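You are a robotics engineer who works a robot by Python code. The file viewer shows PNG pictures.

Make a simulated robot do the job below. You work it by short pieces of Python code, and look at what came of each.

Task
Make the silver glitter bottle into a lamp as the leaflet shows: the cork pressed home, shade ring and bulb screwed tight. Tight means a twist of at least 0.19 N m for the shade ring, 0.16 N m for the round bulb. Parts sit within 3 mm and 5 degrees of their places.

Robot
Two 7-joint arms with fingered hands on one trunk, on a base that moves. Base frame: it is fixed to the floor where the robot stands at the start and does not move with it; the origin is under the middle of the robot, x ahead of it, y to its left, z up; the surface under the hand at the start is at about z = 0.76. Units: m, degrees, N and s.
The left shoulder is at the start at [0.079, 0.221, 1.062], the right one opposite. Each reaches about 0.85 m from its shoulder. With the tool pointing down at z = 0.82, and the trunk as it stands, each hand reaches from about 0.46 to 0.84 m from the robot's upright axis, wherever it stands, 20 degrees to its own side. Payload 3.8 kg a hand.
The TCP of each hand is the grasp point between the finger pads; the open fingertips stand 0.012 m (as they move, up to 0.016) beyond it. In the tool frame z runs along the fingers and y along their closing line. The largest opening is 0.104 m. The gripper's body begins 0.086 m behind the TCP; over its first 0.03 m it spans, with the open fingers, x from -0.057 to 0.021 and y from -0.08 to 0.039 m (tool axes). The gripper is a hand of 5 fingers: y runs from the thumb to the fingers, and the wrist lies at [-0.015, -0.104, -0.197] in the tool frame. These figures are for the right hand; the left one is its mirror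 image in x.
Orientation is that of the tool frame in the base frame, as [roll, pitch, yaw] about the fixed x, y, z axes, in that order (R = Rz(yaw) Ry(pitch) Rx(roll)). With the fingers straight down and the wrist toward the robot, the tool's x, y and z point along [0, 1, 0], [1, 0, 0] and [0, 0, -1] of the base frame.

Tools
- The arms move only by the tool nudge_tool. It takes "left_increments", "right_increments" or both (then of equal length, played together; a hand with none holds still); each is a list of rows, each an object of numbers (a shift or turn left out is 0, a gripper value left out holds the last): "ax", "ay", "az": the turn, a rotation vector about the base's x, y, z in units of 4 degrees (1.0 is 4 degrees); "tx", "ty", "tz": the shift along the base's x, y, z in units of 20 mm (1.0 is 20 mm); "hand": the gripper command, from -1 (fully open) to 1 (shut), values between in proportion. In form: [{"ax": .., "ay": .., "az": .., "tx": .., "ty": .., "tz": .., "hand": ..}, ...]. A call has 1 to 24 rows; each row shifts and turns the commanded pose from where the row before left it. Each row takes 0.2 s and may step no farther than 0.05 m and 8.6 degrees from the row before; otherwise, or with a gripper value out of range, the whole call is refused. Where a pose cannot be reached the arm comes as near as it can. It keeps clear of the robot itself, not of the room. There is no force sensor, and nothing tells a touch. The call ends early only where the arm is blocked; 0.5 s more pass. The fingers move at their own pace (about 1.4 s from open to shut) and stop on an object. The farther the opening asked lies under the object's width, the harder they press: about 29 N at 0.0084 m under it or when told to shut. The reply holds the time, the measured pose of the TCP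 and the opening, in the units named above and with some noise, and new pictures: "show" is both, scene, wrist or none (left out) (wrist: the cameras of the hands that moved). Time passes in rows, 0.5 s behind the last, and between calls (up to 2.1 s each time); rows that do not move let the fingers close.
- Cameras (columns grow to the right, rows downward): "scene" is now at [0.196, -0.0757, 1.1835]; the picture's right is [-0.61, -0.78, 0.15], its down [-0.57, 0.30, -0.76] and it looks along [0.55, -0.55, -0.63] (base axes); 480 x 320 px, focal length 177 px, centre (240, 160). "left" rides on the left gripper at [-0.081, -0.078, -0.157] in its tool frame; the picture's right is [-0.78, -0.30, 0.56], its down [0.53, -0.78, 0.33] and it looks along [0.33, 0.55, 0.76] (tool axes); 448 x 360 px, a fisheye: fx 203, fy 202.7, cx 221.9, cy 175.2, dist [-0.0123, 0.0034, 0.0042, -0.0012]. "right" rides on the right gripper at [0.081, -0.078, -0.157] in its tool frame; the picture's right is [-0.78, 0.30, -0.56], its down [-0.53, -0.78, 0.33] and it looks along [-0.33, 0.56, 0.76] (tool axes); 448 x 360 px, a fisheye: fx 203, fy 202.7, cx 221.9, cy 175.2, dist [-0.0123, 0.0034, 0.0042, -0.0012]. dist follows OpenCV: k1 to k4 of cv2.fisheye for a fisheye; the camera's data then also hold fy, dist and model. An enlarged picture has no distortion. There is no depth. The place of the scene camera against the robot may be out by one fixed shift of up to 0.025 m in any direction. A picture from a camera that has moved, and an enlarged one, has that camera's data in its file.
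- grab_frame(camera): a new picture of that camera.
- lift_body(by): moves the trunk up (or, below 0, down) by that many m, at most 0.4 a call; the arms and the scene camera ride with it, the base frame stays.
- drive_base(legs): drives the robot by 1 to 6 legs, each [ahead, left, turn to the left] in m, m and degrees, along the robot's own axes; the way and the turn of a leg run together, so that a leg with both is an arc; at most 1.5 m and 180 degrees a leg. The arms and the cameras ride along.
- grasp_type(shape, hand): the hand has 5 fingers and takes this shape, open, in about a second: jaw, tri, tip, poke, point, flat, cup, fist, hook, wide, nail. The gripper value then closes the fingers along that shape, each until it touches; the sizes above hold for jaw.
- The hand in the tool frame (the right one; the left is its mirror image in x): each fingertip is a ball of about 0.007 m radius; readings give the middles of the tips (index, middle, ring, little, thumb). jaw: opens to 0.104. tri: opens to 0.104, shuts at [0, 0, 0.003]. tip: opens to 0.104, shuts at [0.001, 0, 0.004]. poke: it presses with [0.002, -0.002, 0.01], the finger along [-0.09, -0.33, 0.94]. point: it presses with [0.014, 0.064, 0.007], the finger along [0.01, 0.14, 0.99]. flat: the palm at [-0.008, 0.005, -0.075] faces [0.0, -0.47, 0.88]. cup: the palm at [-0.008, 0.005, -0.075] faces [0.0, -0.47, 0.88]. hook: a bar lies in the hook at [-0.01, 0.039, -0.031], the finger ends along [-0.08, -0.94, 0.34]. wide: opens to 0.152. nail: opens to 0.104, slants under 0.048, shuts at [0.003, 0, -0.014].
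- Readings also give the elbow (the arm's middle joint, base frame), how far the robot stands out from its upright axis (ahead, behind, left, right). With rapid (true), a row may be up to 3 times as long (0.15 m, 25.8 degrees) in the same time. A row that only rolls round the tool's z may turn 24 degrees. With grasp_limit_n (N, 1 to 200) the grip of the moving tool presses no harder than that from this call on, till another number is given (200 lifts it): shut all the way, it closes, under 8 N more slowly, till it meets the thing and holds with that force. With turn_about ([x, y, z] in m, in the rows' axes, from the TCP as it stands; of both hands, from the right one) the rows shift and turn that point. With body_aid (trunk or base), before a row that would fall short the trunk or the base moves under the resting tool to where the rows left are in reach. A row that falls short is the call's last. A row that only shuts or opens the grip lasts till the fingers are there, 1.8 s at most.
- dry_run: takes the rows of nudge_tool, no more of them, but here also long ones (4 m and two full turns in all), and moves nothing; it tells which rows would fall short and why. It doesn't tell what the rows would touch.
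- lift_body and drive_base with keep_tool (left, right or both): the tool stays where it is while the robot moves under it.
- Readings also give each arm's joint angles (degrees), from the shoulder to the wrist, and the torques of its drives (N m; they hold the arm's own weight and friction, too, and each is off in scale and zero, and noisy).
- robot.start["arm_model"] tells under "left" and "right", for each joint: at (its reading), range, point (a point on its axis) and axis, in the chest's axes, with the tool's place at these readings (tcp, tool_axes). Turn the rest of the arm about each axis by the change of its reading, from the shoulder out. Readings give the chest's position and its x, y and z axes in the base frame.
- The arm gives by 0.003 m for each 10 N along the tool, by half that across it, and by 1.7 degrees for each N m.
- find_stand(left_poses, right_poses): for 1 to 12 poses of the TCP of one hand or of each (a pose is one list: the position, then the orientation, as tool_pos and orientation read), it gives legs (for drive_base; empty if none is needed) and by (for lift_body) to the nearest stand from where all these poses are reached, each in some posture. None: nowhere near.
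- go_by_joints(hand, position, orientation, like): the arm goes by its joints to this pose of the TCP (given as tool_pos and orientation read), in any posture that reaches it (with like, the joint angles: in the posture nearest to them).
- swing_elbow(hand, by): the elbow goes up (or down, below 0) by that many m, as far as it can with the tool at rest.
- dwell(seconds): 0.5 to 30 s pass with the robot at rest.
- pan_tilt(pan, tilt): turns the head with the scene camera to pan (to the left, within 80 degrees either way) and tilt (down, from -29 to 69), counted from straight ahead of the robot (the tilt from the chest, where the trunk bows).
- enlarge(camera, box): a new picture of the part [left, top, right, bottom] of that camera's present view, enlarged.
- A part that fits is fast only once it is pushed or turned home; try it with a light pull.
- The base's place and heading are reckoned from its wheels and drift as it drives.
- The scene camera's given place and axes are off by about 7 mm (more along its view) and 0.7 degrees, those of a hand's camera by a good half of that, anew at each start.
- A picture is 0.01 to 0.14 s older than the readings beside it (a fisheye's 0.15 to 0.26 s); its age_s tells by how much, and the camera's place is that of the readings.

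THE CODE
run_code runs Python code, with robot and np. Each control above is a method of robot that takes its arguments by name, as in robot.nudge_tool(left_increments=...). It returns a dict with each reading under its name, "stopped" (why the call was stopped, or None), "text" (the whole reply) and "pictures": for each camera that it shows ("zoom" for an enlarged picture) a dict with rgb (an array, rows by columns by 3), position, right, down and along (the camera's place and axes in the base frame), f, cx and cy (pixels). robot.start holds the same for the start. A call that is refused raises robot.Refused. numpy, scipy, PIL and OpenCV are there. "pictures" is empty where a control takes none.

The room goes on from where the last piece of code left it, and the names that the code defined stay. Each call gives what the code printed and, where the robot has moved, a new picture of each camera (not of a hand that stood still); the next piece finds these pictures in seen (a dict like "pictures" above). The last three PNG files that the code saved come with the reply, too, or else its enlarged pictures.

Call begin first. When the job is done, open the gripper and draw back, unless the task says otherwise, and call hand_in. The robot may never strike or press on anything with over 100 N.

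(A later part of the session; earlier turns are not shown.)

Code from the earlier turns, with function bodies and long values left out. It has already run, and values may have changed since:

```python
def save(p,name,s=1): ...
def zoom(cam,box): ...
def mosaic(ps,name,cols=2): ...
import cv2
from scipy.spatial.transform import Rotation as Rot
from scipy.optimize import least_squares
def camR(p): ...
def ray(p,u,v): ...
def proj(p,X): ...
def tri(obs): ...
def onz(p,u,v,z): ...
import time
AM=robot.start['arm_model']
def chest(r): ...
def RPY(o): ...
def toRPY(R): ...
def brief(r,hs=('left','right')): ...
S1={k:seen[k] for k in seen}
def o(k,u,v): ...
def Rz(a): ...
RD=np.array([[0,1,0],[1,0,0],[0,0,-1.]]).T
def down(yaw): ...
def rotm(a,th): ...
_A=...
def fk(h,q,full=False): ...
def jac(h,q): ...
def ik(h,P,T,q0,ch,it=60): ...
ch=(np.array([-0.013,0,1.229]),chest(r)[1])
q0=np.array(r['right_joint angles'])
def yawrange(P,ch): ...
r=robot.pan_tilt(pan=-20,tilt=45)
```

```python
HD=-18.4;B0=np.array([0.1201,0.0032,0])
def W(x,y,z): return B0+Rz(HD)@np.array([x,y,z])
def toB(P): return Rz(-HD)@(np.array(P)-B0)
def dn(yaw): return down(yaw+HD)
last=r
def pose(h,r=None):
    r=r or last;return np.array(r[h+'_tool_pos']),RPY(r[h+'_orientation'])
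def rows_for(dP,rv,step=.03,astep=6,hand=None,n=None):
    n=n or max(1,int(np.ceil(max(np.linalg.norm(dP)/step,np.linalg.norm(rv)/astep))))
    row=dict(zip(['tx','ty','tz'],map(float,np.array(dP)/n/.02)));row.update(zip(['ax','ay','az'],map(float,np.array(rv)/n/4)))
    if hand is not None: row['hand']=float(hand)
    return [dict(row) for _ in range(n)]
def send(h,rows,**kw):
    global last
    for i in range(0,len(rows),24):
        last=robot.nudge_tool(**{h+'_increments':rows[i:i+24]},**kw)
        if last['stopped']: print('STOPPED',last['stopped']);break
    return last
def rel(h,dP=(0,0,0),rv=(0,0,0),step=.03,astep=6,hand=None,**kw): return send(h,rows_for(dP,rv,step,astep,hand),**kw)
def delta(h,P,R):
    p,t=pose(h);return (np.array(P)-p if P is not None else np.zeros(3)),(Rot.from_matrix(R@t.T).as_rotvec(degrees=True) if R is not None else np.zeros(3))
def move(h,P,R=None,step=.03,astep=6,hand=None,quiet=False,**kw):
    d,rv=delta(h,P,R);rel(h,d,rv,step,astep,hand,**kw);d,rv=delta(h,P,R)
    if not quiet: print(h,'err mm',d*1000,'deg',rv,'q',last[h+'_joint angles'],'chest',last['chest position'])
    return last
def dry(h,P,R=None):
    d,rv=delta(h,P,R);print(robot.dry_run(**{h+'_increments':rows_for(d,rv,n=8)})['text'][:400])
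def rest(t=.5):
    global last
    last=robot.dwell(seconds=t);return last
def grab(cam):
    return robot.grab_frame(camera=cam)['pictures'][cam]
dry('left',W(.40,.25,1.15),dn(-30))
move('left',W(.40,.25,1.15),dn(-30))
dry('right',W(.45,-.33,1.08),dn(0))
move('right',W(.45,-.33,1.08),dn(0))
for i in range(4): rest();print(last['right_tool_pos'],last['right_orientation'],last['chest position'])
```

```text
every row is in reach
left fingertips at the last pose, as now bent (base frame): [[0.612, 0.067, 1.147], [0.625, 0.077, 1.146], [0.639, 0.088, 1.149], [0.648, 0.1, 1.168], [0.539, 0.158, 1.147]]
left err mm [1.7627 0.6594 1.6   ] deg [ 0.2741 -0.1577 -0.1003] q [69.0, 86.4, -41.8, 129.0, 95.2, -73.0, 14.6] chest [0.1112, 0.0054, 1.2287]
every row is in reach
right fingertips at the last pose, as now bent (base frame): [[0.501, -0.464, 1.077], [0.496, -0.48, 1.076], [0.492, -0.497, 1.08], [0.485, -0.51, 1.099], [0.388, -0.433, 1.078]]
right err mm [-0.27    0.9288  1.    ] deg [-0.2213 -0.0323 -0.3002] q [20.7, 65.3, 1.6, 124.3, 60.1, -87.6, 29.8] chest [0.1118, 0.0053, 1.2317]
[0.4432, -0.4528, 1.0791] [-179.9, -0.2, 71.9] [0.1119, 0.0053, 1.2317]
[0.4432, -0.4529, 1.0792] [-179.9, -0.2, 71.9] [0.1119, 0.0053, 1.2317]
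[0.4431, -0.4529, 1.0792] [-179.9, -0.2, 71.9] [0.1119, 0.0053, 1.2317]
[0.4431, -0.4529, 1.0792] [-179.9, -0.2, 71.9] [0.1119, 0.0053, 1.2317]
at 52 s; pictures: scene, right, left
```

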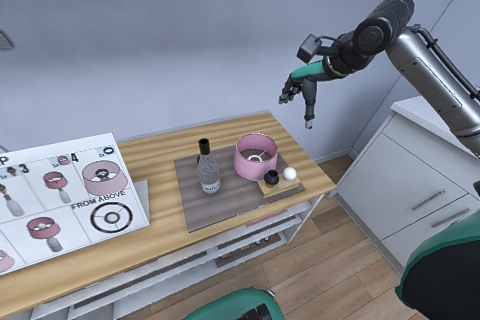

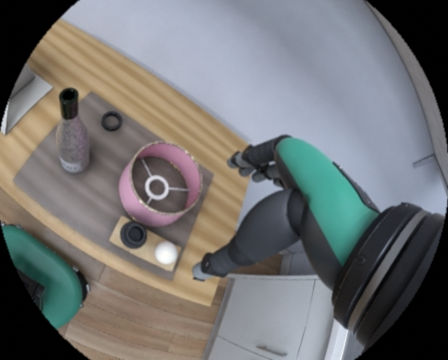

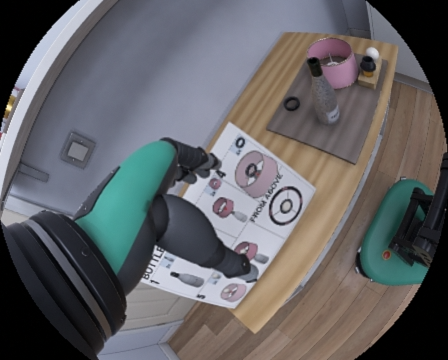

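```python
L=dict(mouth=np.array([0.5644,-0.2563,1.0076]),ring=np.array([0.6956,-0.3074,0.7834]),hub=np.array([0.5514,-0.4621,0.7942]),sock=np.array([0.4269,-0.4134,0.8705]),bulb=np.array([.402,-.485,.835]))
SZ=dict(mouth=.07,ring=.09,hub=.09,sock=.09,bulb=.08)
def zoomat(cam,X,size,raw=None):
    raw=raw or grab(cam);u,v=proj(raw,X)[0];d=np.linalg.norm(X-raw['position']);H,Wd=raw['rgb'].shape[:2]
    if raw.get('model')=='fisheye': s=raw['f']*size/d/2
    else: s=raw['f']*size/((X-raw['position'])@raw['along'])/2
    if not(0<u<Wd and 0<v<H): return None
    s=max(s,8)
    box=[max(0,u-s),max(0,v-s),min(Wd,u+s),min(H,v+s)]
    p=dict(zoom(cam,[int(round(b)) for b in box]));p['cam']=cam
    if cam!='scene': p['tool']=pose(cam)
    p['chest']=chest(last)
    return p
SV=[]
def survey(cam='right',keys=None):
    rest(.5);raw=grab(cam);d={'raw':dict(raw,tool=pose(cam) if cam!='scene' else None,cam=cam)}
    for k in keys or L: d[k]=zoomat(cam,L[k],SZ[k],raw)
    SV.append(d);return d
t0=time.time()
survey()
for P,y in [((.45,-.30,.97),0),((.50,-.30,.99),55),((.48,-.24,1.07),110),((.50,-.15,1.08),40),((.50,-.14,1.08),-20),((.48,-.22,1.07),-75)]:
    move('right',W(*P),dn(y));survey()
print(time.time()-t0)
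blank=np.zeros((448,448,3),np.uint8)
def sm(p,s=224): return cv2.resize(p['rgb'] if p else blank,(s,s),interpolation=cv2.INTER_AREA)
mosaic([sm(d[k]) for k in L for d in SV],'a.png',len(SV))
```

```text
right err mm [ 0.1995 -0.9049  0.2   ] deg [0.3166 0.3159 0.1993] q [7.6, 59.7, -5.1, 126.7, 43.4, -76.2, 34.6] chest [0.112, 0.0053, 1.2317]
right err mm [ 0.2433  0.2127 -0.5   ] deg [-0.0413 -0.2798 -0.0003] q [33.9, 53.9, -16.2, 96.4, 82.7, -80.8, -37.2] chest [0.1122, 0.0053, 1.2317]
right err mm [-0.8953 -0.1418  0.8   ] deg [ 0.4026 -0.0888 -0.0003] q [66.7, 45.4, -40.9, 80.3, 103.5, -108.1, -74.6] chest [0.1121, 0.007, 1.228]
right err mm [ 0.3907 -0.0559 -0.3   ] deg [-0.037   0.0929 -0.2   ] q [62.5, 50.4, -43.4, 110.6, 72.5, -79.5, 8.1] chest [0.1119, 0.0071, 1.2277]
right err mm [ 0.4471 -0.6672 -1.    ] deg [0.0312 0.3592 0.5005] q [68.2, 37.8, -53.2, 115.4, 39.2, -109.7, 72.5] chest [0.1126, 0.0052, 1.2298]
right err mm [1.5177 2.3357 1.6   ] deg [-0.1935  0.112   0.1998] q [104.0, 43.4, -95.7, 106.1, 70.6, -115.4, 131.2] chest [0.1116, 0.0053, 1.2302]
33.067890644073486
at 69 s; pictures: scene, right, a.png
```

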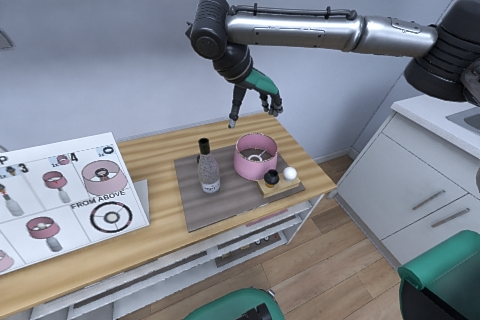

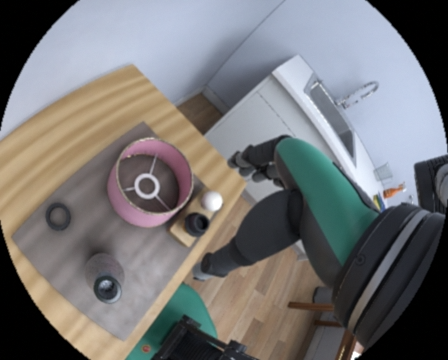

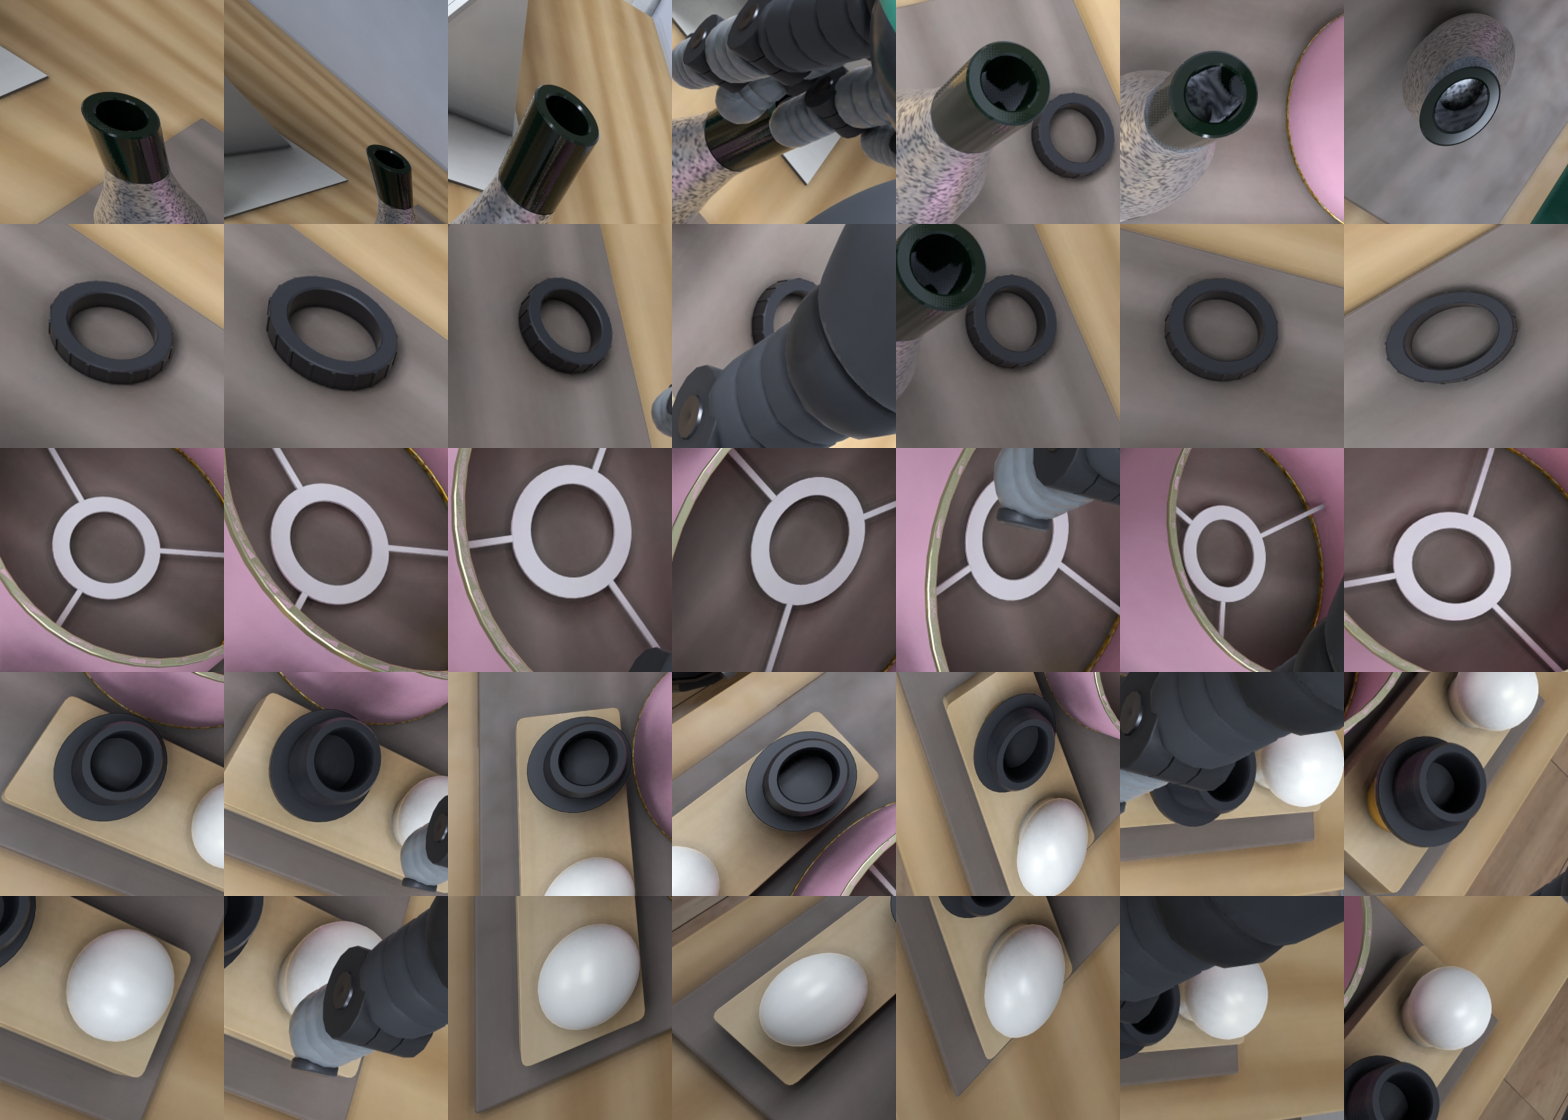

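```python
clk=dict(mouth={0:(119,109),1:(388,156),2:(566,112),4:(1009,84),5:(1213,94),6:(1459,104)},
ring={0:(112,325),1:(334,324),2:(567,322),4:(1013,319),5:(1222,325),6:(1451,333)},
hub={0:(106,548),1:(330,544),2:(571,531),3:(808,541),4:(1016,538),5:(1224,553),6:(1452,565)},
sock={0:(123,762),1:(344,760),2:(589,757),3:(805,775),4:(1027,747),6:(1450,784)},
bulb={0:(120,985),2:(589,977),3:(813,999),4:(1025,981),6:(1447,1008)})
CAL={'right':np.zeros(6),'left':np.zeros(6),'scene':np.zeros(6)}
def cal(p,x=None):
    x=CAL[p['cam']] if x is None else x
    R=camR(p);U,_,Vt=np.linalg.svd(R);R=U@Vt
    q=dict(p);q['position']=p['position']+R@x[:3];R2=R@cv2.Rodrigues(np.array(x[3:6],float))[0]
    q['right'],q['down'],q['along']=R2.T;return q
ks=list(clk)
def res(x):
    out=[]
    for j,k in enumerate(ks):
        for i,(u,v) in clk[k].items():
            o_,d=ray(cal(SV[i][k],x[:6]),(u%224)*2,(v%224)*2);X=x[6+3*j:9+3*j];e=X-o_;out.append(e-d*(e@d))
    return np.r_[np.ravel(out)*1000,x[:3]/.004*.3,x[3:6]/.007*.3]
s=least_squares(res,np.r_[np.zeros(6),np.ravel([L[k] for k in ks])],x_scale=.001)
print(s.x[:3]*1000,np.degrees(s.x[3:6]));print(dict(zip(ks,s.x[6:].reshape(-1,3))));print(np.linalg.norm(s.fun[:-6].reshape(-1,3),axis=1).round(2))
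CAL['right']=s.x[:6].copy();L.update(zip(ks,s.x[6:].reshape(-1,3).copy()))
for d in SV:
    P,T=d['raw']['tool'];print(T.T@(d['raw']['position']-P),T.T@d['raw']['along'],T.T@d['raw']['right'])
```

```text
[ 0.6517  0.9791 -1.7926] [0.2352 0.0106 0.0644]
{'mouth': array([ 0.5692, -0.2479,  1.0085]), 'ring': array([ 0.7015, -0.2996,  0.7897]), 'hub': array([ 0.5553, -0.4554,  0.7999]), 'sock': array([ 0.4324, -0.411 ,  0.8716]), 'bulb': array([ 0.4083, -0.4835,  0.8375])}
[1.73 1.16 0.74 1.39 1.14 0.61 0.87 0.66 0.95 0.1  1.01 1.44 0.42 0.45 0.81 1.36 1.35 0.91 1.05 1.15 1.15 1.3  2.17 3.48 1.78 0.43 0.47 1.25 0.9  1.29]
[ 0.0821 -0.0771 -0.1576] [-0.336   0.5558  0.7604] [-0.7757  0.2946 -0.5582]
[ 0.0817 -0.0777 -0.1574] [-0.3337  0.5551  0.7618] [-0.7764  0.2965 -0.5562]
[ 0.0822 -0.0773 -0.1564] [-0.3342  0.5575  0.7599] [-0.7763  0.2945 -0.5573]
[ 0.0828 -0.0786 -0.1576] [-0.3337  0.556   0.7612] [-0.7761  0.2963 -0.5567]
[ 0.081  -0.0767 -0.1573] [-0.334   0.5561  0.761 ] [-0.7757  0.2965 -0.5572]
[ 0.0817 -0.0773 -0.1577] [-0.3332  0.5561  0.7613] [-0.7766  0.2959 -0.5561]
[ 0.0817 -0.0771 -0.1575] [-0.3379  0.554   0.7609] [-0.7746  0.2957 -0.5591]
at 69 s; pictures: none, as the robot has not moved
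```

```python
from scipy.ndimage import gaussian_filter,map_coordinates
def basis(n):
    n=np.array(n,float);n/=np.linalg.norm(n);a=np.cross([0,1,0],n) if abs(n[1])<.9 else np.cross([1,0,0],n);a/=np.linalg.norm(a);return a,np.cross(n,a),n
def circ(c,r,n=(0,0,1),N=72):
    a,b,n=basis(n);t=np.linspace(0,2*np.pi,N,endpoint=False);return np.array(c)+r*(np.outer(np.cos(t),a)+np.outer(np.sin(t),b))
def sph(p,c,r,N=72):
    d=np.array(c)-p['position'];D=np.linalg.norm(d);d=d/D;return circ(c-d*r*r/D,r*np.sqrt(1-r*r/D/D),d,N)
def edges(p,uv,w=6,sig=1.2,pol=0):
    if '_g' not in p: p['_g']=gaussian_filter(np.sqrt(p['rgb'].astype(float)+4)*16,(sig,sig,0))
    g=p['_g'];t=np.roll(uv,-1,0)-np.roll(uv,1,0);t/=np.linalg.norm(t,axis=1)[:,None];nn=np.c_[t[:,1],-t[:,0]]
    if np.mean(np.sum(nn*(uv-uv.mean(0)),1))<0: nn=-nn
    s=np.arange(-w,w+.01,.25);Q=uv[:,None]+nn[:,None]*s[None,:,None]
    I=np.stack([map_coordinates(g[...,c],[Q[...,1]-.5,Q[...,0]-.5],order=1,mode='nearest') for c in range(3)],-1)
    dI=(I[:,4:]-I[:,:-4]);s=s[2:-2];G=np.linalg.norm(dI,axis=2)
    if pol: G=G*(np.sign(dI.sum(2))==pol)
    k=(G*np.exp(-.5*(s/w)**2)).argmax(1);st=G[np.arange(len(k)),k]
    ok=(st>1.5)&(k>0)&(k<len(s)-1)&(uv[:,0]>2)&(uv[:,1]>2)&(uv[:,0]<g.shape[1]-2)&(uv[:,1]<g.shape[0]-2)
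    return uv+nn*s[k][:,None],nn,ok
def fit(views,model,x0,free=None,ws=(10,6,4,3),prior=None,verbose=True):
    # model(p,x)-> list of (pts3d,polarity)
    x=np.array(x0,float);free=list(range(len(x))) if free is None else list(free)
    for w in ws:
        E=[[edges(p,proj(p,c),w,pol=pl) for c,pl in model(p,x)] for p in views]
        def f(y):
            xx=x.copy();xx[free]=y;o=[]
            for p,e in zip(views,E):
                for (c,pl),(q,nn,ok) in zip(model(p,xx),e): o.append(np.sum((proj(p,c)-q)*nn,1)[ok])
            if prior is not None:o.append(prior(xx))
            return np.concatenate(o)
        s=least_squares(f,x[free],loss='cauchy',f_scale=1.,x_scale=.001);x[free]=s.x
    if verbose: print('fit',x,'med px',np.median(np.abs(s.fun)).round(2),'n',len(s.fun))
    return x
def draw(p,curves,col=(0,255,0),gam=.7):
    im=(255*(p['rgb']/255.)**gam).astype(np.uint8).copy()
    for c in curves:
        if isinstance(c,tuple):c=c[0]
        for u,v in proj(p,c):
            if abs(u)<1e4 and abs(v)<1e4: cv2.circle(im,(int(round((u-.5)*16)),int(round((v-.5)*16))),12,col,-1,cv2.LINE_AA,4)
    return im
m2=lambda p,x:[(circ(x[:3],x[3]),0),(circ(x[:3],x[4]),0)]
mh=lambda p,x:[(circ(x[:3],x[3]),1),(circ(x[:3],x[4]),-1)]
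ms=lambda p,x:[(circ(x[:3],x[3]),0),(circ(x[:3],x[4]),0),(circ(x[:3]-[0,0,x[6]],x[5]),0)]
mb=lambda p,x:[(sph(p,x[:3],x[3]),-1)]
MOD=dict(hub=(mh,[.0165,.025]),ring=(m2,[.016,.023]),mouth=(m2,[.0095,.014]),sock=(ms,[.011,.0155,.023,.024]),bulb=(mb,[.02]))
FX={};ims=[]
for k,(m,x0) in MOD.items():
    vs=[cal(SV[i][k]) for i in clk[k]];print(k);FX[k]=fit(vs,m,np.r_[L[k],x0],ws=(14,9,6,4))
    ims+=[cv2.resize(draw(p,m(p,FX[k])),(320,320),interpolation=cv2.INTER_AREA) for p in vs[:5]]
mosaic(ims,'a.png',5)
```

```text
hub
fit [ 0.5559 -0.4555  0.8011  0.0202  0.029 ] med px 0.89 n 795
ring
fit [ 0.6988 -0.3     0.7929  0.0179  0.0202] med px 1.31 n 613
mouth
fit [ 0.5694 -0.2489  1.0072  0.0099  0.0148] med px 1.07 n 747
sock
fit [ 0.4324 -0.4116  0.8732  0.0143  0.0143  0.0269  0.0256] med px 1.02 n 1084
bulb
fit [ 0.4091 -0.4812  0.8449  0.0227] med px 0.99 n 281
at 69 s; pictures: a.png
```

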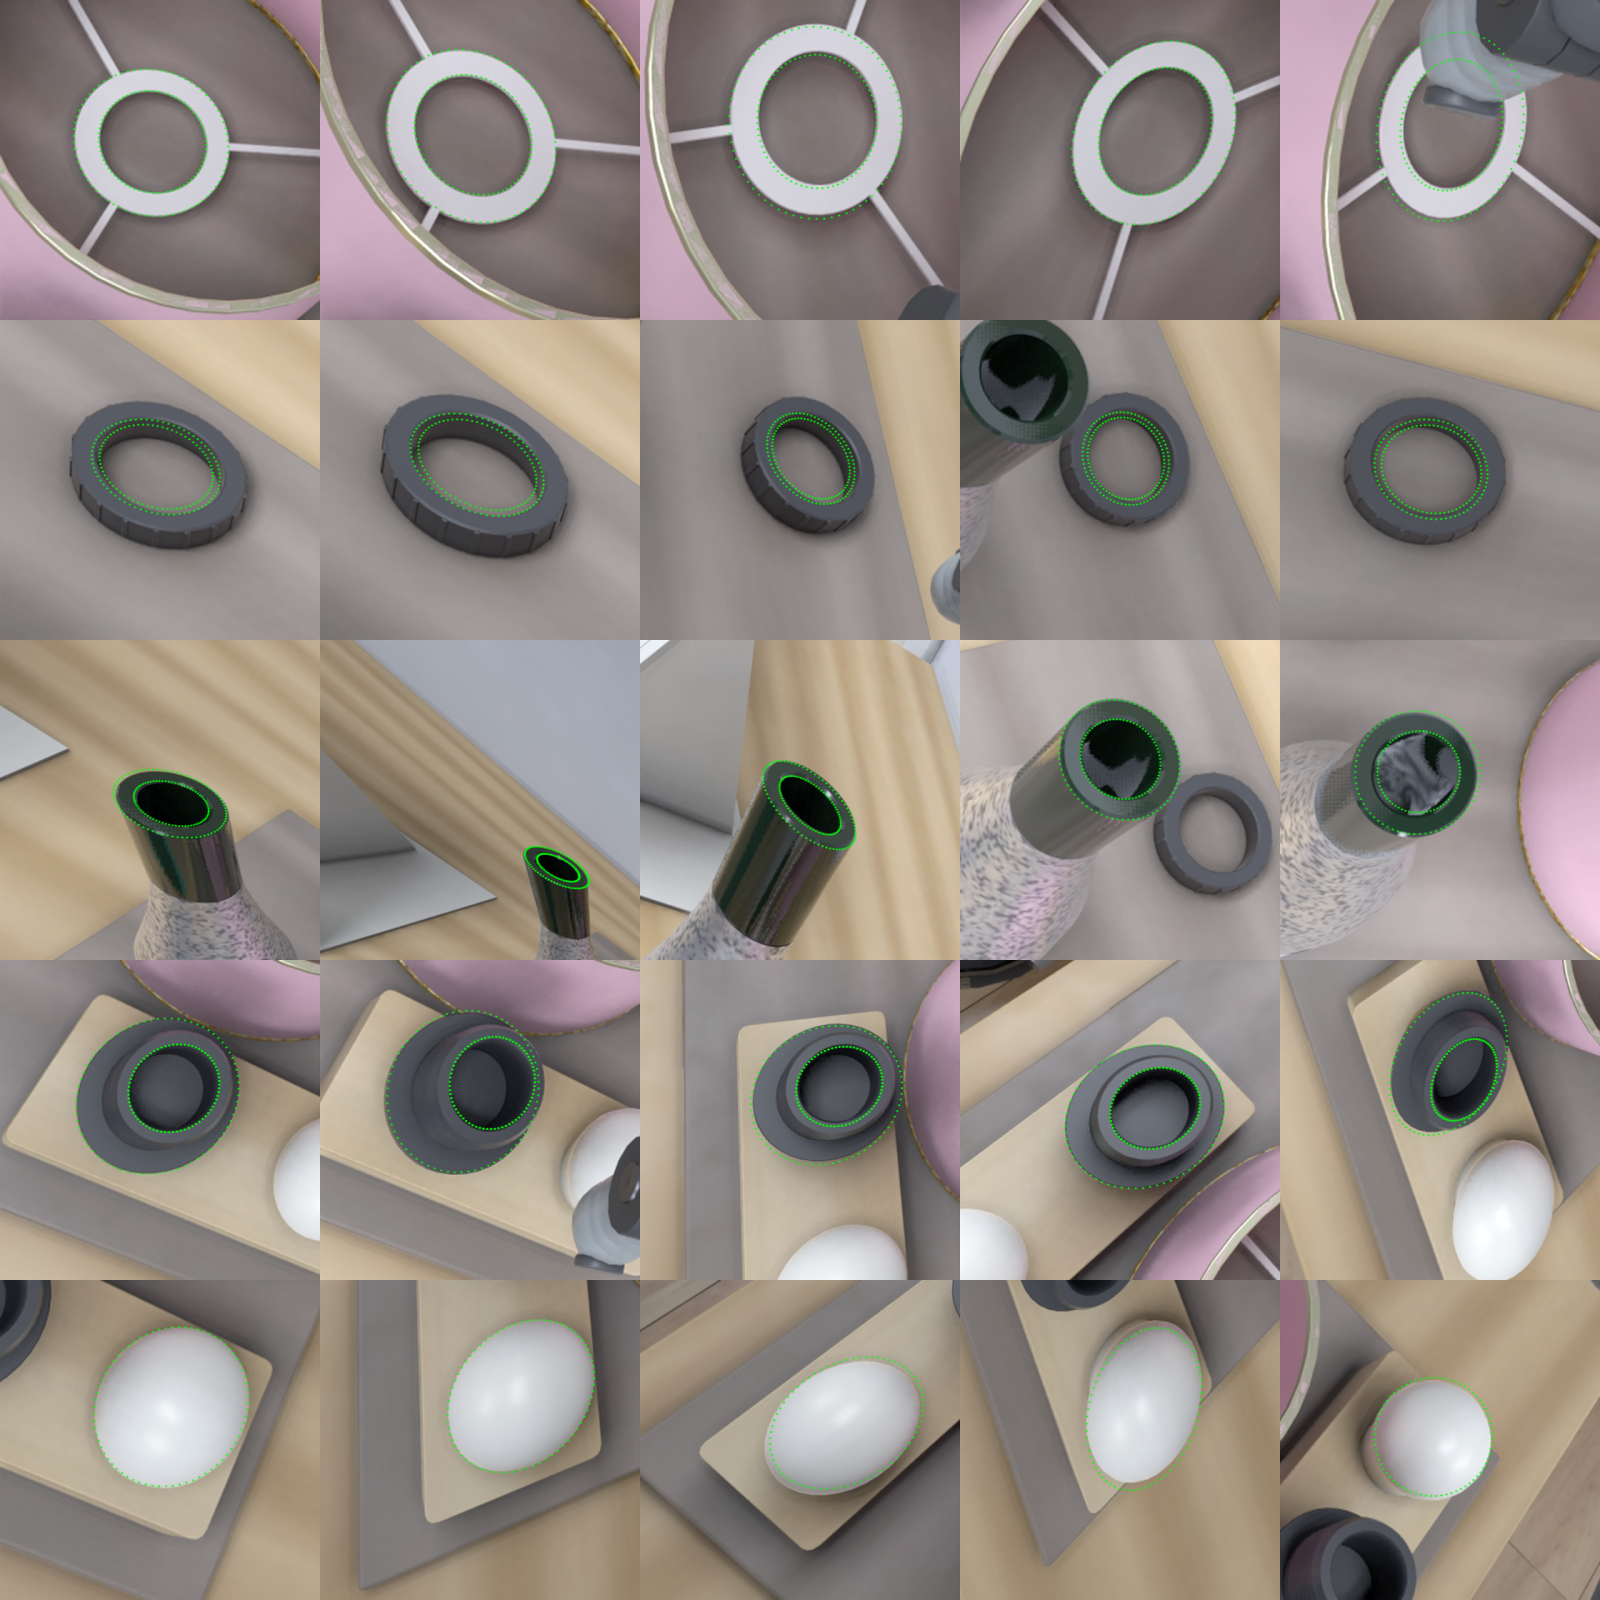

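```python
move('right',W(.45,-.33,1.07),dn(40))
last=robot.pan_tilt(pan=-22,tilt=45)
for k in FX:
    if k!='ring':L[k]=FX[k][:3].copy()
d=survey('scene');SC0=d
raw=d['raw']
d['bottle']=zoomat('scene',L['mouth']-[0,0,.12],.26,raw);d['shade']=zoomat('scene',L['hub']+[0,0,.03],.22,raw)
mosaic([d[k] for k in ['mouth','hub','sock','bulb','bottle','shade']],'a.png',3)
print({k:(d[k]['f'],d[k]['cx'],d[k]['cy']) for k in d})
```

```text
right err mm [-2.37   -1.8712 -1.6   ] deg [ 0.1858  0.0739 -0.2   ] q [101.8, 87.3, -91.8, 111.6, 103.6, -60.4, -18.6] chest [0.1119, 0.0059, 1.2326]
{'raw': (176.8, 240.0, 160.0), 'mouth': (2176.5, 676.9, 430.8), 'ring': (2572.3, 756.4, 218.2), 'hub': (2694.8, 11.4, 213.3), 'sock': (2176.5, -166.2, 49.2), 'bulb': (2572.3, -480.0, 43.6), 'bottle': (716.3, 363.5, 137.7), 'shade': (1028.9, 146.9, 209.5)}
at 75 s; pictures: scene, right, a.png
```

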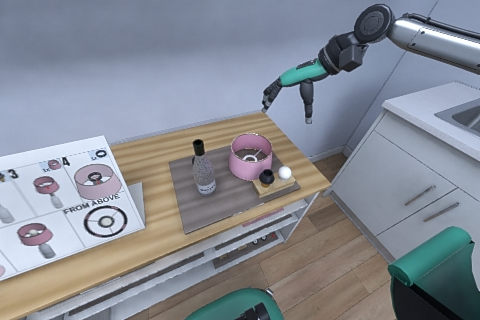

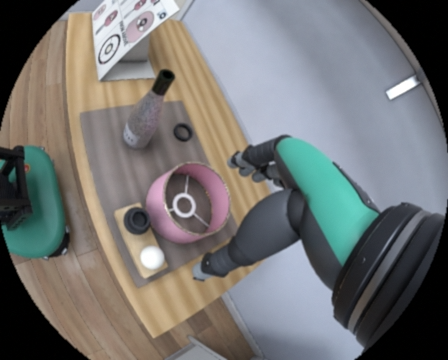

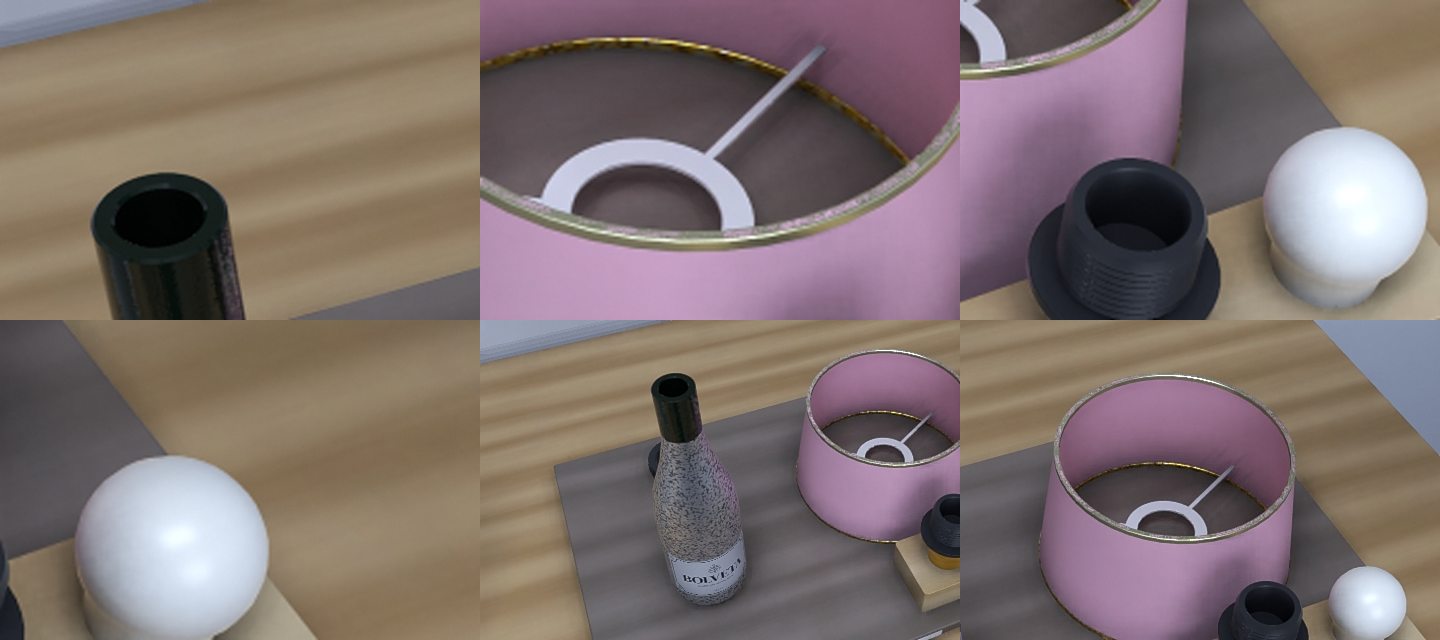

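```python
ob=[('mouth',160,211),('hub',167,212),('sock',179,204),('bulb',172,231)]
def res(x): return np.r_[np.ravel([(proj(cal(SC0[k],x),L[k])[0]-[u,v])/SC0[k]['f']*600 for k,u,v in ob]),x[:3]/.02*.5,x[3:]/.012*.5]
s=least_squares(res,np.zeros(6),x_scale=.001);CAL['scene']=s.x;print(s.x[:3]*1000,np.degrees(s.x[3:]),s.fun)
SVa=survey('right',['ring','mouth']);SVa['bottle']=zoomat('right',L['mouth']-[0,0,.12],.28);SVa['shade']=zoomat('right',L['hub']+[0,0,.04],.22)
msh=lambda p,x:[(circ([x[0],x[1],x[2]],x[3]),0)]
vs=[cal(SC0['shade']),cal(SVa['shade'])]
print(tri([(vs[0],215,138),(vs[1],*proj(vs[1],L['hub']+[0,0,.075])[0])]))
def shade_m(c): return [circ(c+[0,0,.075],.075),circ(c+[0,0,-.017],.085),circ(c,.029)]
def bot_m(c): return [circ(c-[0,0,h],r,N=40) for h,r in[(0,.0148),(.05,.0148),(.14,.033),(.225,.033)]]
mr=lambda p,x:[(circ(x[:3],x[3]),0),(circ(x[:3],x[4]),0),(circ(x[:3]-[0,0,x[5]],x[4]),0)]
mosaic([draw(p,shade_m(L['hub'])) for p in vs]+[draw(cal(p),bot_m(L['mouth'])) for p in(SC0['bottle'],SVa['bottle'])]+[draw(cal(SV[i]['ring']),mr(0,np.r_[L['ring']+[0,0,.002],.02,.028,.01])) for i in(1,2)],'a.png',3)
```

```text
[  7.7044 -11.6791  11.79  ] [ 0.1769  1.0359 -0.2923] [ 0.0568 -0.4005  0.5688  0.2663 -0.3804  2.1461 -0.1587 -2.0131  0.1926 -0.292   0.2947  0.1286  0.7533 -0.2126]
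(array([ 0.5589, -0.4566,  0.869 ]), array([0.0011, 0.0011]))
at 76 s; pictures: scene, a.png
```

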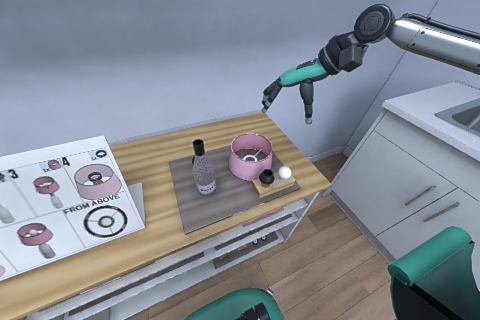

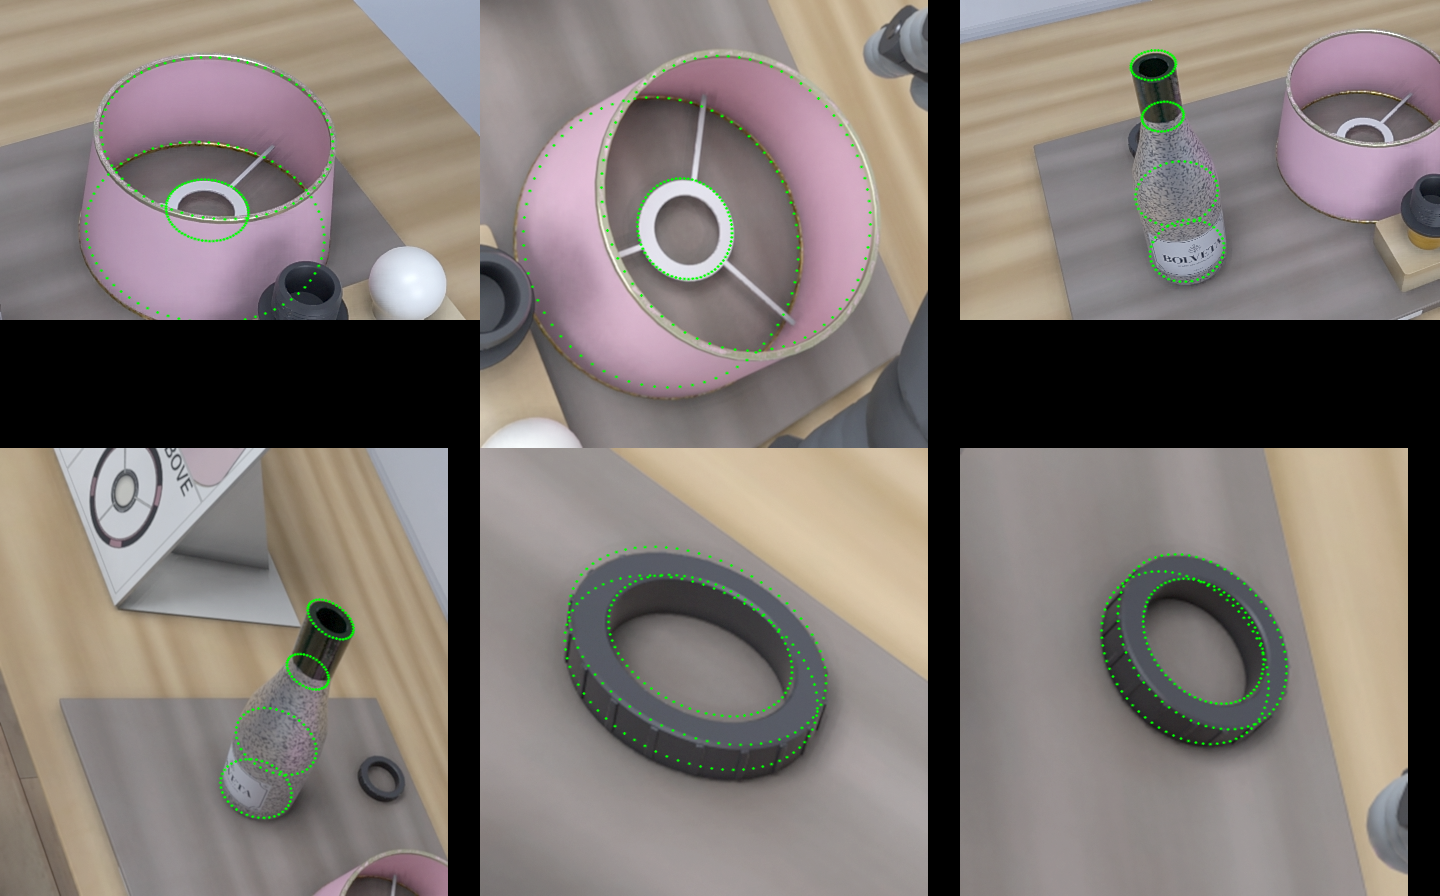

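```python
vs=[cal(SC0['shade']),cal(SVa['shade'])]
print('spoke end',tri([(vs[0],273,147),(vs[1],313,322)]),'spoke root',tri([(vs[0],232,186),(vs[1],244,262)]),L['hub'])
def ring_m(p,x):
    c=x[:3];d=p['position']-c;d[2]=0;d/=np.linalg.norm(d)
    return [(circ(c,x[3]),0),(circ(c,x[4]),0),(circ(c-[0,0,x[5]],x[4]),0),(circ(c-[0,0,x[5]],x[3]),0)]
# silhouette edges only
def arcs(p,c,r,side,N=72):
    P=circ(c,r,N=N);d=p['position']-c;d[2]=0;d/=np.linalg.norm(d);a0=np.arctan2(d[1],d[0])+(0 if side=='near' else np.pi)
    t=a0+np.linspace(-1.2,1.2,30);return c+r*np.c_[np.cos(t),np.sin(t),0*t]
def ring_m(p,x):
    c=x[:3].copy();b=c-[0,0,x[5]]
    return [(arcs(p,c,x[3],'near'),0),(arcs(p,c,x[4],'far'),0),(arcs(p,b,x[4],'near'),0),(arcs(p,b,x[3],'far'),0)]
rv_=[cal(SV[i]['ring']) for i in(0,1,2,5,6)]+[cal(SVa['ring'])]
FX['ring']=fit(rv_,ring_m,np.r_[L['ring'],.02,.028,.011],ws=(8,6,4));L['ring']=FX['ring'][:3].copy()
mosaic([draw(p,ring_m(p,FX['ring'])) for p in rv_],'a.png',3)
print({k:toB(L[k]) for k in L})
def chestW(cb,pitch): return W(*cb),Rz(HD)@Rot.from_euler('y',pitch,degrees=True).as_matrix()
for chh in(chestW((.038,0,1.072),14),chestW((.013,0,1.15),9)):
  for y in(85,95,110):
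    for dz in(0,.13):
      q,e,m=ik('right',L['ring']+[0,0,dz],dn(y),[60,60,-20,60,90,-80,-60],chh,100)
      pts=fk('right',q,True)[2]@chh[1].T+chh[0];print(y,dz,q.round(),round(e,4),round(m),'elbow',toB(pts[3]),'wrist',toB(pts[5]))
```

```text
spoke end (array([ 0.5742, -0.5418,  0.7949]), array([0.0002, 0.0002])) spoke root (array([ 0.561 , -0.485 ,  0.8009]), array([0.0003, 0.0003])) [ 0.5559 -0.4555  0.8011]
fit [ 0.7018 -0.3004  0.79    0.0205  0.0279  0.0129] med px 0.83 n 600
{'mouth': array([ 0.5059, -0.0974,  1.0072]), 'ring': array([ 0.6478, -0.1044,  0.79  ]), 'hub': array([ 0.5583, -0.2977,  0.8011]), 'sock': array([ 0.4273, -0.295 ,  0.8732]), 'bulb': array([ 0.4272, -0.3684,  0.8449])}
85 0 [ 82.  23. -58.  53.  93. -78. -65.] 0.0 37 elbow [ 0.3409 -0.3117  0.973 ] wrist [ 0.6538 -0.2098  0.9873]
85 0.13 [ 97.  25. -62.  54. 101. -86. -57.] 0.0 29 elbow [ 0.3525 -0.3184  1.0403] wrist [ 0.6538 -0.2098  1.1173]
95 0 [ 86.  18. -59.  42.  96. -84. -78.] 0.0 31 elbow [ 0.3524 -0.2867  0.9866] wrist [ 0.672  -0.2072  0.9872]
95 0.13 [ 99.  19. -63.  43. 104. -92. -70.] 0.0 23 elbow [ 0.3609 -0.2931  1.0517] wrist [ 0.672  -0.2071  1.1173]
110 0 [  93.    3.  -54.   13.   89.  -95. -102.] 0.0038 11 elbow [ 0.3675 -0.2141  1.0243] wrist [ 0.6944 -0.1976  0.9878]
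110 0.13 [ 106.    3.  -59.   11.   97. -104.  -96.] 0.0013 9 elbow [ 0.3687 -0.2099  1.0883] wrist [ 0.6966 -0.1975  1.1172]
85 0 [ 78.   6. -46.  18.  82. -76. -86.] 0.0 16 elbow [ 0.3326 -0.2293  1.0575] wrist [ 0.6537 -0.2098  0.9872]
85 0.13 [ 85.  17. -58.  41.  94. -83. -68.] 0.0 32 elbow [ 0.3339 -0.2838  1.0907] wrist [ 0.6538 -0.2098  1.1173]
95 0 [  84.   -1.  -45.    2.   81.  -81. -101.] 0.0222 0 elbow [ 0.3394 -0.1967  1.0882] wrist [ 0.6536 -0.2056  0.9901]
95 0.13 [ 90.   8. -55.  21.  92. -90. -85.] 0.0 19 elbow [ 0.344  -0.2367  1.1158] wrist [ 0.672  -0.2072  1.1172]
110 0 [  77.    8.  -52.   24.   85.  -89. -101.] 0.0513 22 elbow [ 0.3308 -0.2383  1.0531] wrist [ 0.6527 -0.1973  0.9971]
110 0.13 [ 90.   8. -55.  24.  91. -98. -95.] 0.0306 17 elbow [ 0.3435 -0.2396  1.1127] wrist [ 0.6702 -0.1992  1.1205]
at 76 s; pictures: a.png
```

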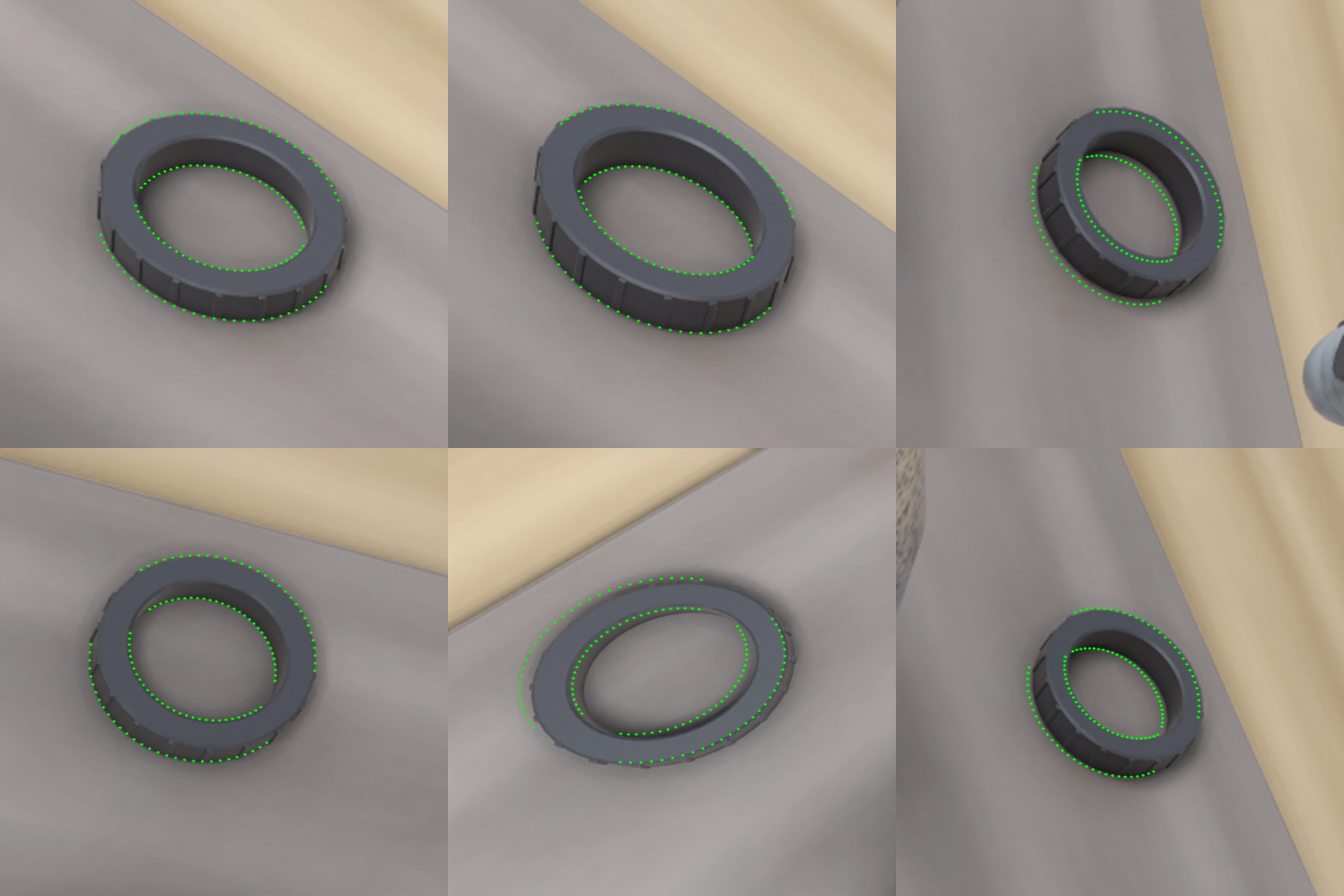

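```python
move('right',W(.45,-.33,1.17),dn(60))
last=robot.lift_body(by=-0.14);brief(last)
last=robot.grasp_type(shape='tri',hand='right')
def G(w): return float(np.clip(1-2*w/.1035,-1,1))
move('right',W(.60,-.27,1.02),dn(90),hand=G(.08))
dry('right',L['ring']+[0,0,.2],dn(90));dry('right',L['ring'],dn(90))
print(toB(last['right_elbow']))
```

```text
right err mm [ 1.33   -1.5712 -1.1   ] deg [-0.1493 -0.133  -0.2   ] q [107.0, 78.7, -82.3, 97.4, 119.0, -81.4, -38.0] chest [0.112, 0.0061, 1.2326]
t 79.2 stopped None chest [0.1555, -0.0079, 1.086] [0.9236, -0.3118, -0.223] base [0.1201, 0.0032, -18.4]
left [0.5773, 0.1138, 1.0113] [179.7, 0.1, 41.3] w 0.1035 q [58.3, 103.2, -20.6, 136.2, 107.8, -63.7, 12.2] tau [4.35, 7.73, 6.87, -1.02, -0.35, 0.71, -0.01]
right [0.4402, -0.4492, 1.0335] [180.0, -0.1, 131.7] w 0.099 q [76.8, 83.1, -36.1, 106.0, 116.7, -87.2, -32.8] tau [9.43, 5.13, 6.52, -1.89, 0.37, 0.68, -0.16]
right err mm [ 0.1004 -2.6859 -1.1   ] deg [-0.1586  0.1576 -0.3002] q [95.7, 37.2, -43.1, 55.4, 97.3, -109.6, -66.3] chest [0.1557, -0.0091, 1.0859]
every row is in reach
right fingertips at the last pose, as now bent (base frame): [[0.708, -0.256, 0.985], [0.725, -0.261, 0.985], [0.722, -0.318, 1.044], [0.733, -0.322, 1.051], [0.686, -0.349, 0.986]]
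every row is in reach
right fingertips at the last pose, as now bent (base frame): [[0.708, -0.256, 0.785], [0.725, -0.261, 0.785], [0.722, -0.318, 0.844], [0.733, -0.322, 0.851], [0.686, -0.349, 0.786]]
[ 0.3218 -0.3839  1.0681]
at 82 s; pictures: scene, right, left
```

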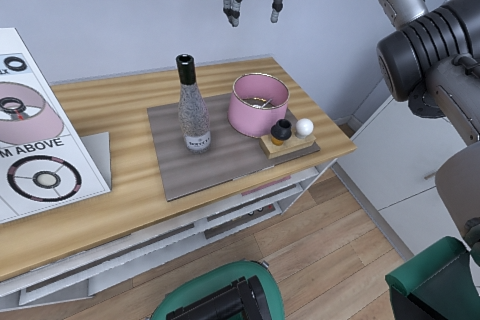

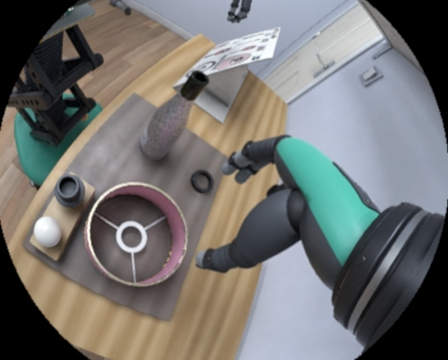

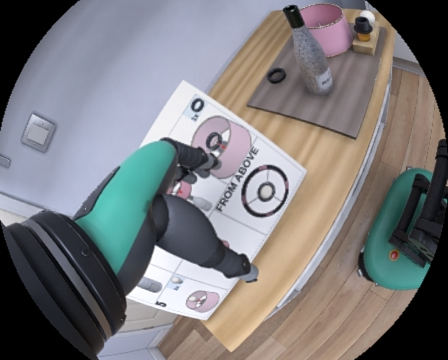

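```python
move('right',L['ring']+[0,0,.2],dn(90))
move('right',L['ring']+[0,0,.10],dn(90),step=.02)
rest()
a=zoomat('right',L['ring'],.12);b=zoomat('scene',L['mouth']+[0.05,-.05,0],.35)
x=fit([cal(a)],ring_m,FX['ring'],free=[0,1],ws=(12,8,5))
mosaic([draw(cal(a),ring_m(cal(a),x)),b],'a.png');print(toB(last['right_elbow']),last['right_fingertips'],last['right_width'])
```

```text
right err mm [-0.3522  1.9385  2.1165] deg [ 0.1579 -0.1583  0.1998] q [98.1, 16.0, -48.6, 43.0, 90.5, -97.5, -62.3] chest [0.154, -0.0082, 1.0888]
right err mm [-0.6522  1.4385 -0.9835] deg [ 0.1897 -0.0635  0.2   ] q [87.7, 19.4, -50.9, 49.7, 90.2, -89.7, -64.7] chest [0.1567, -0.0089, 1.0873]
fit [ 0.7029 -0.2988  0.79    0.0205  0.0279  0.0129] med px 0.49 n 118
[ 0.3527 -0.2967  1.0206] [[0.0087, 0.0466, 0.0048], [-0.0091, 0.0482, 0.0031], [-0.0254, -0.0066, -0.0555], [-0.0365, -0.0084, -0.0623], [0.0, -0.0483, 0.002]] 0.0814
at 86 s; pictures: scene, right, a.png
```

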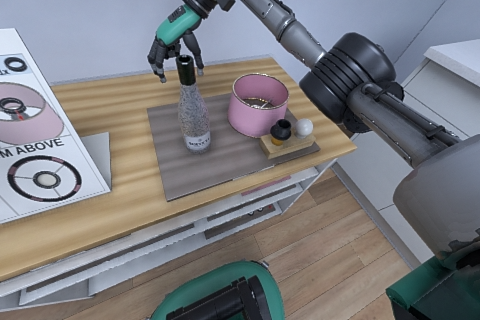

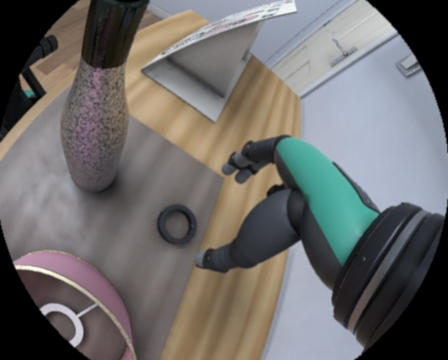

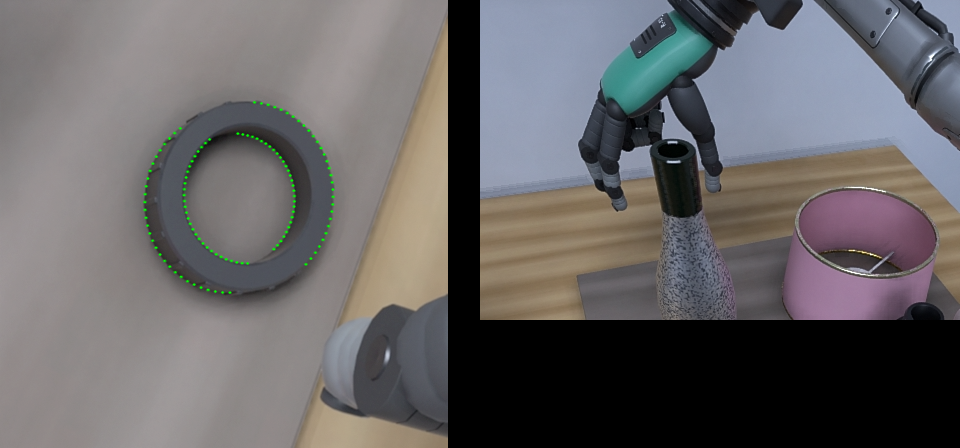

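```python
L['ring'][:2]=x[:2]
move('right',L['ring']+[0,0,.03],dn(90),step=.015,hand=G(.074))
move('right',L['ring']+[0,0,.008],dn(90),step=.008)
rest()
a=zoomat('right',L['ring'],.12)
x=fit([cal(a)],ring_m,np.r_[L['ring'],FX['ring'][3:]],free=[0,1,2],ws=(12,8,5))
def tips(h='right'):
    P,T=pose(h);return P+np.array(last[h+'_fingertips'])@T.T
def tipc(p,h='right',idx=(0,1,4)): return [sph(p,t,.007,24) for t in tips(h)[list(idx)]]
save(draw(cal(a),ring_m(cal(a),x)+tipc(cal(a))),'a.png',2);print(tips(),last['right_tool_pos'],last['right_joint torques'])
```

```text
right err mm [ 2.0788 -1.7472  0.1165] deg [-0.2218  0.2843 -0.1005] q [80.9, 19.1, -50.9, 49.2, 88.5, -84.6, -69.5] chest [0.1565, -0.0087, 1.0873]
right err mm [-0.7212  2.0528  0.5165] deg [ 0.0634 -0.1264 -0.1001] q [80.2, 17.4, -51.3, 45.2, 87.7, -83.3, -72.3] chest [0.1566, -0.0088, 1.0873]
fit [ 0.7021 -0.2994  0.7906  0.0205  0.0279  0.0129] med px 0.28 n 118
[[ 0.7082 -0.2559  0.7942]
 [ 0.7264 -0.2621  0.794 ]
 [ 0.7257 -0.3152  0.8531]
 [ 0.7354 -0.3198  0.8594]
 [ 0.6897 -0.3438  0.7951]] [0.7037, -0.301, 0.7976] [19.86, 1.68, 4.5, 3.21, 0.7, 0.13, -0.09]
at 89 s; pictures: scene, right, a.png
```

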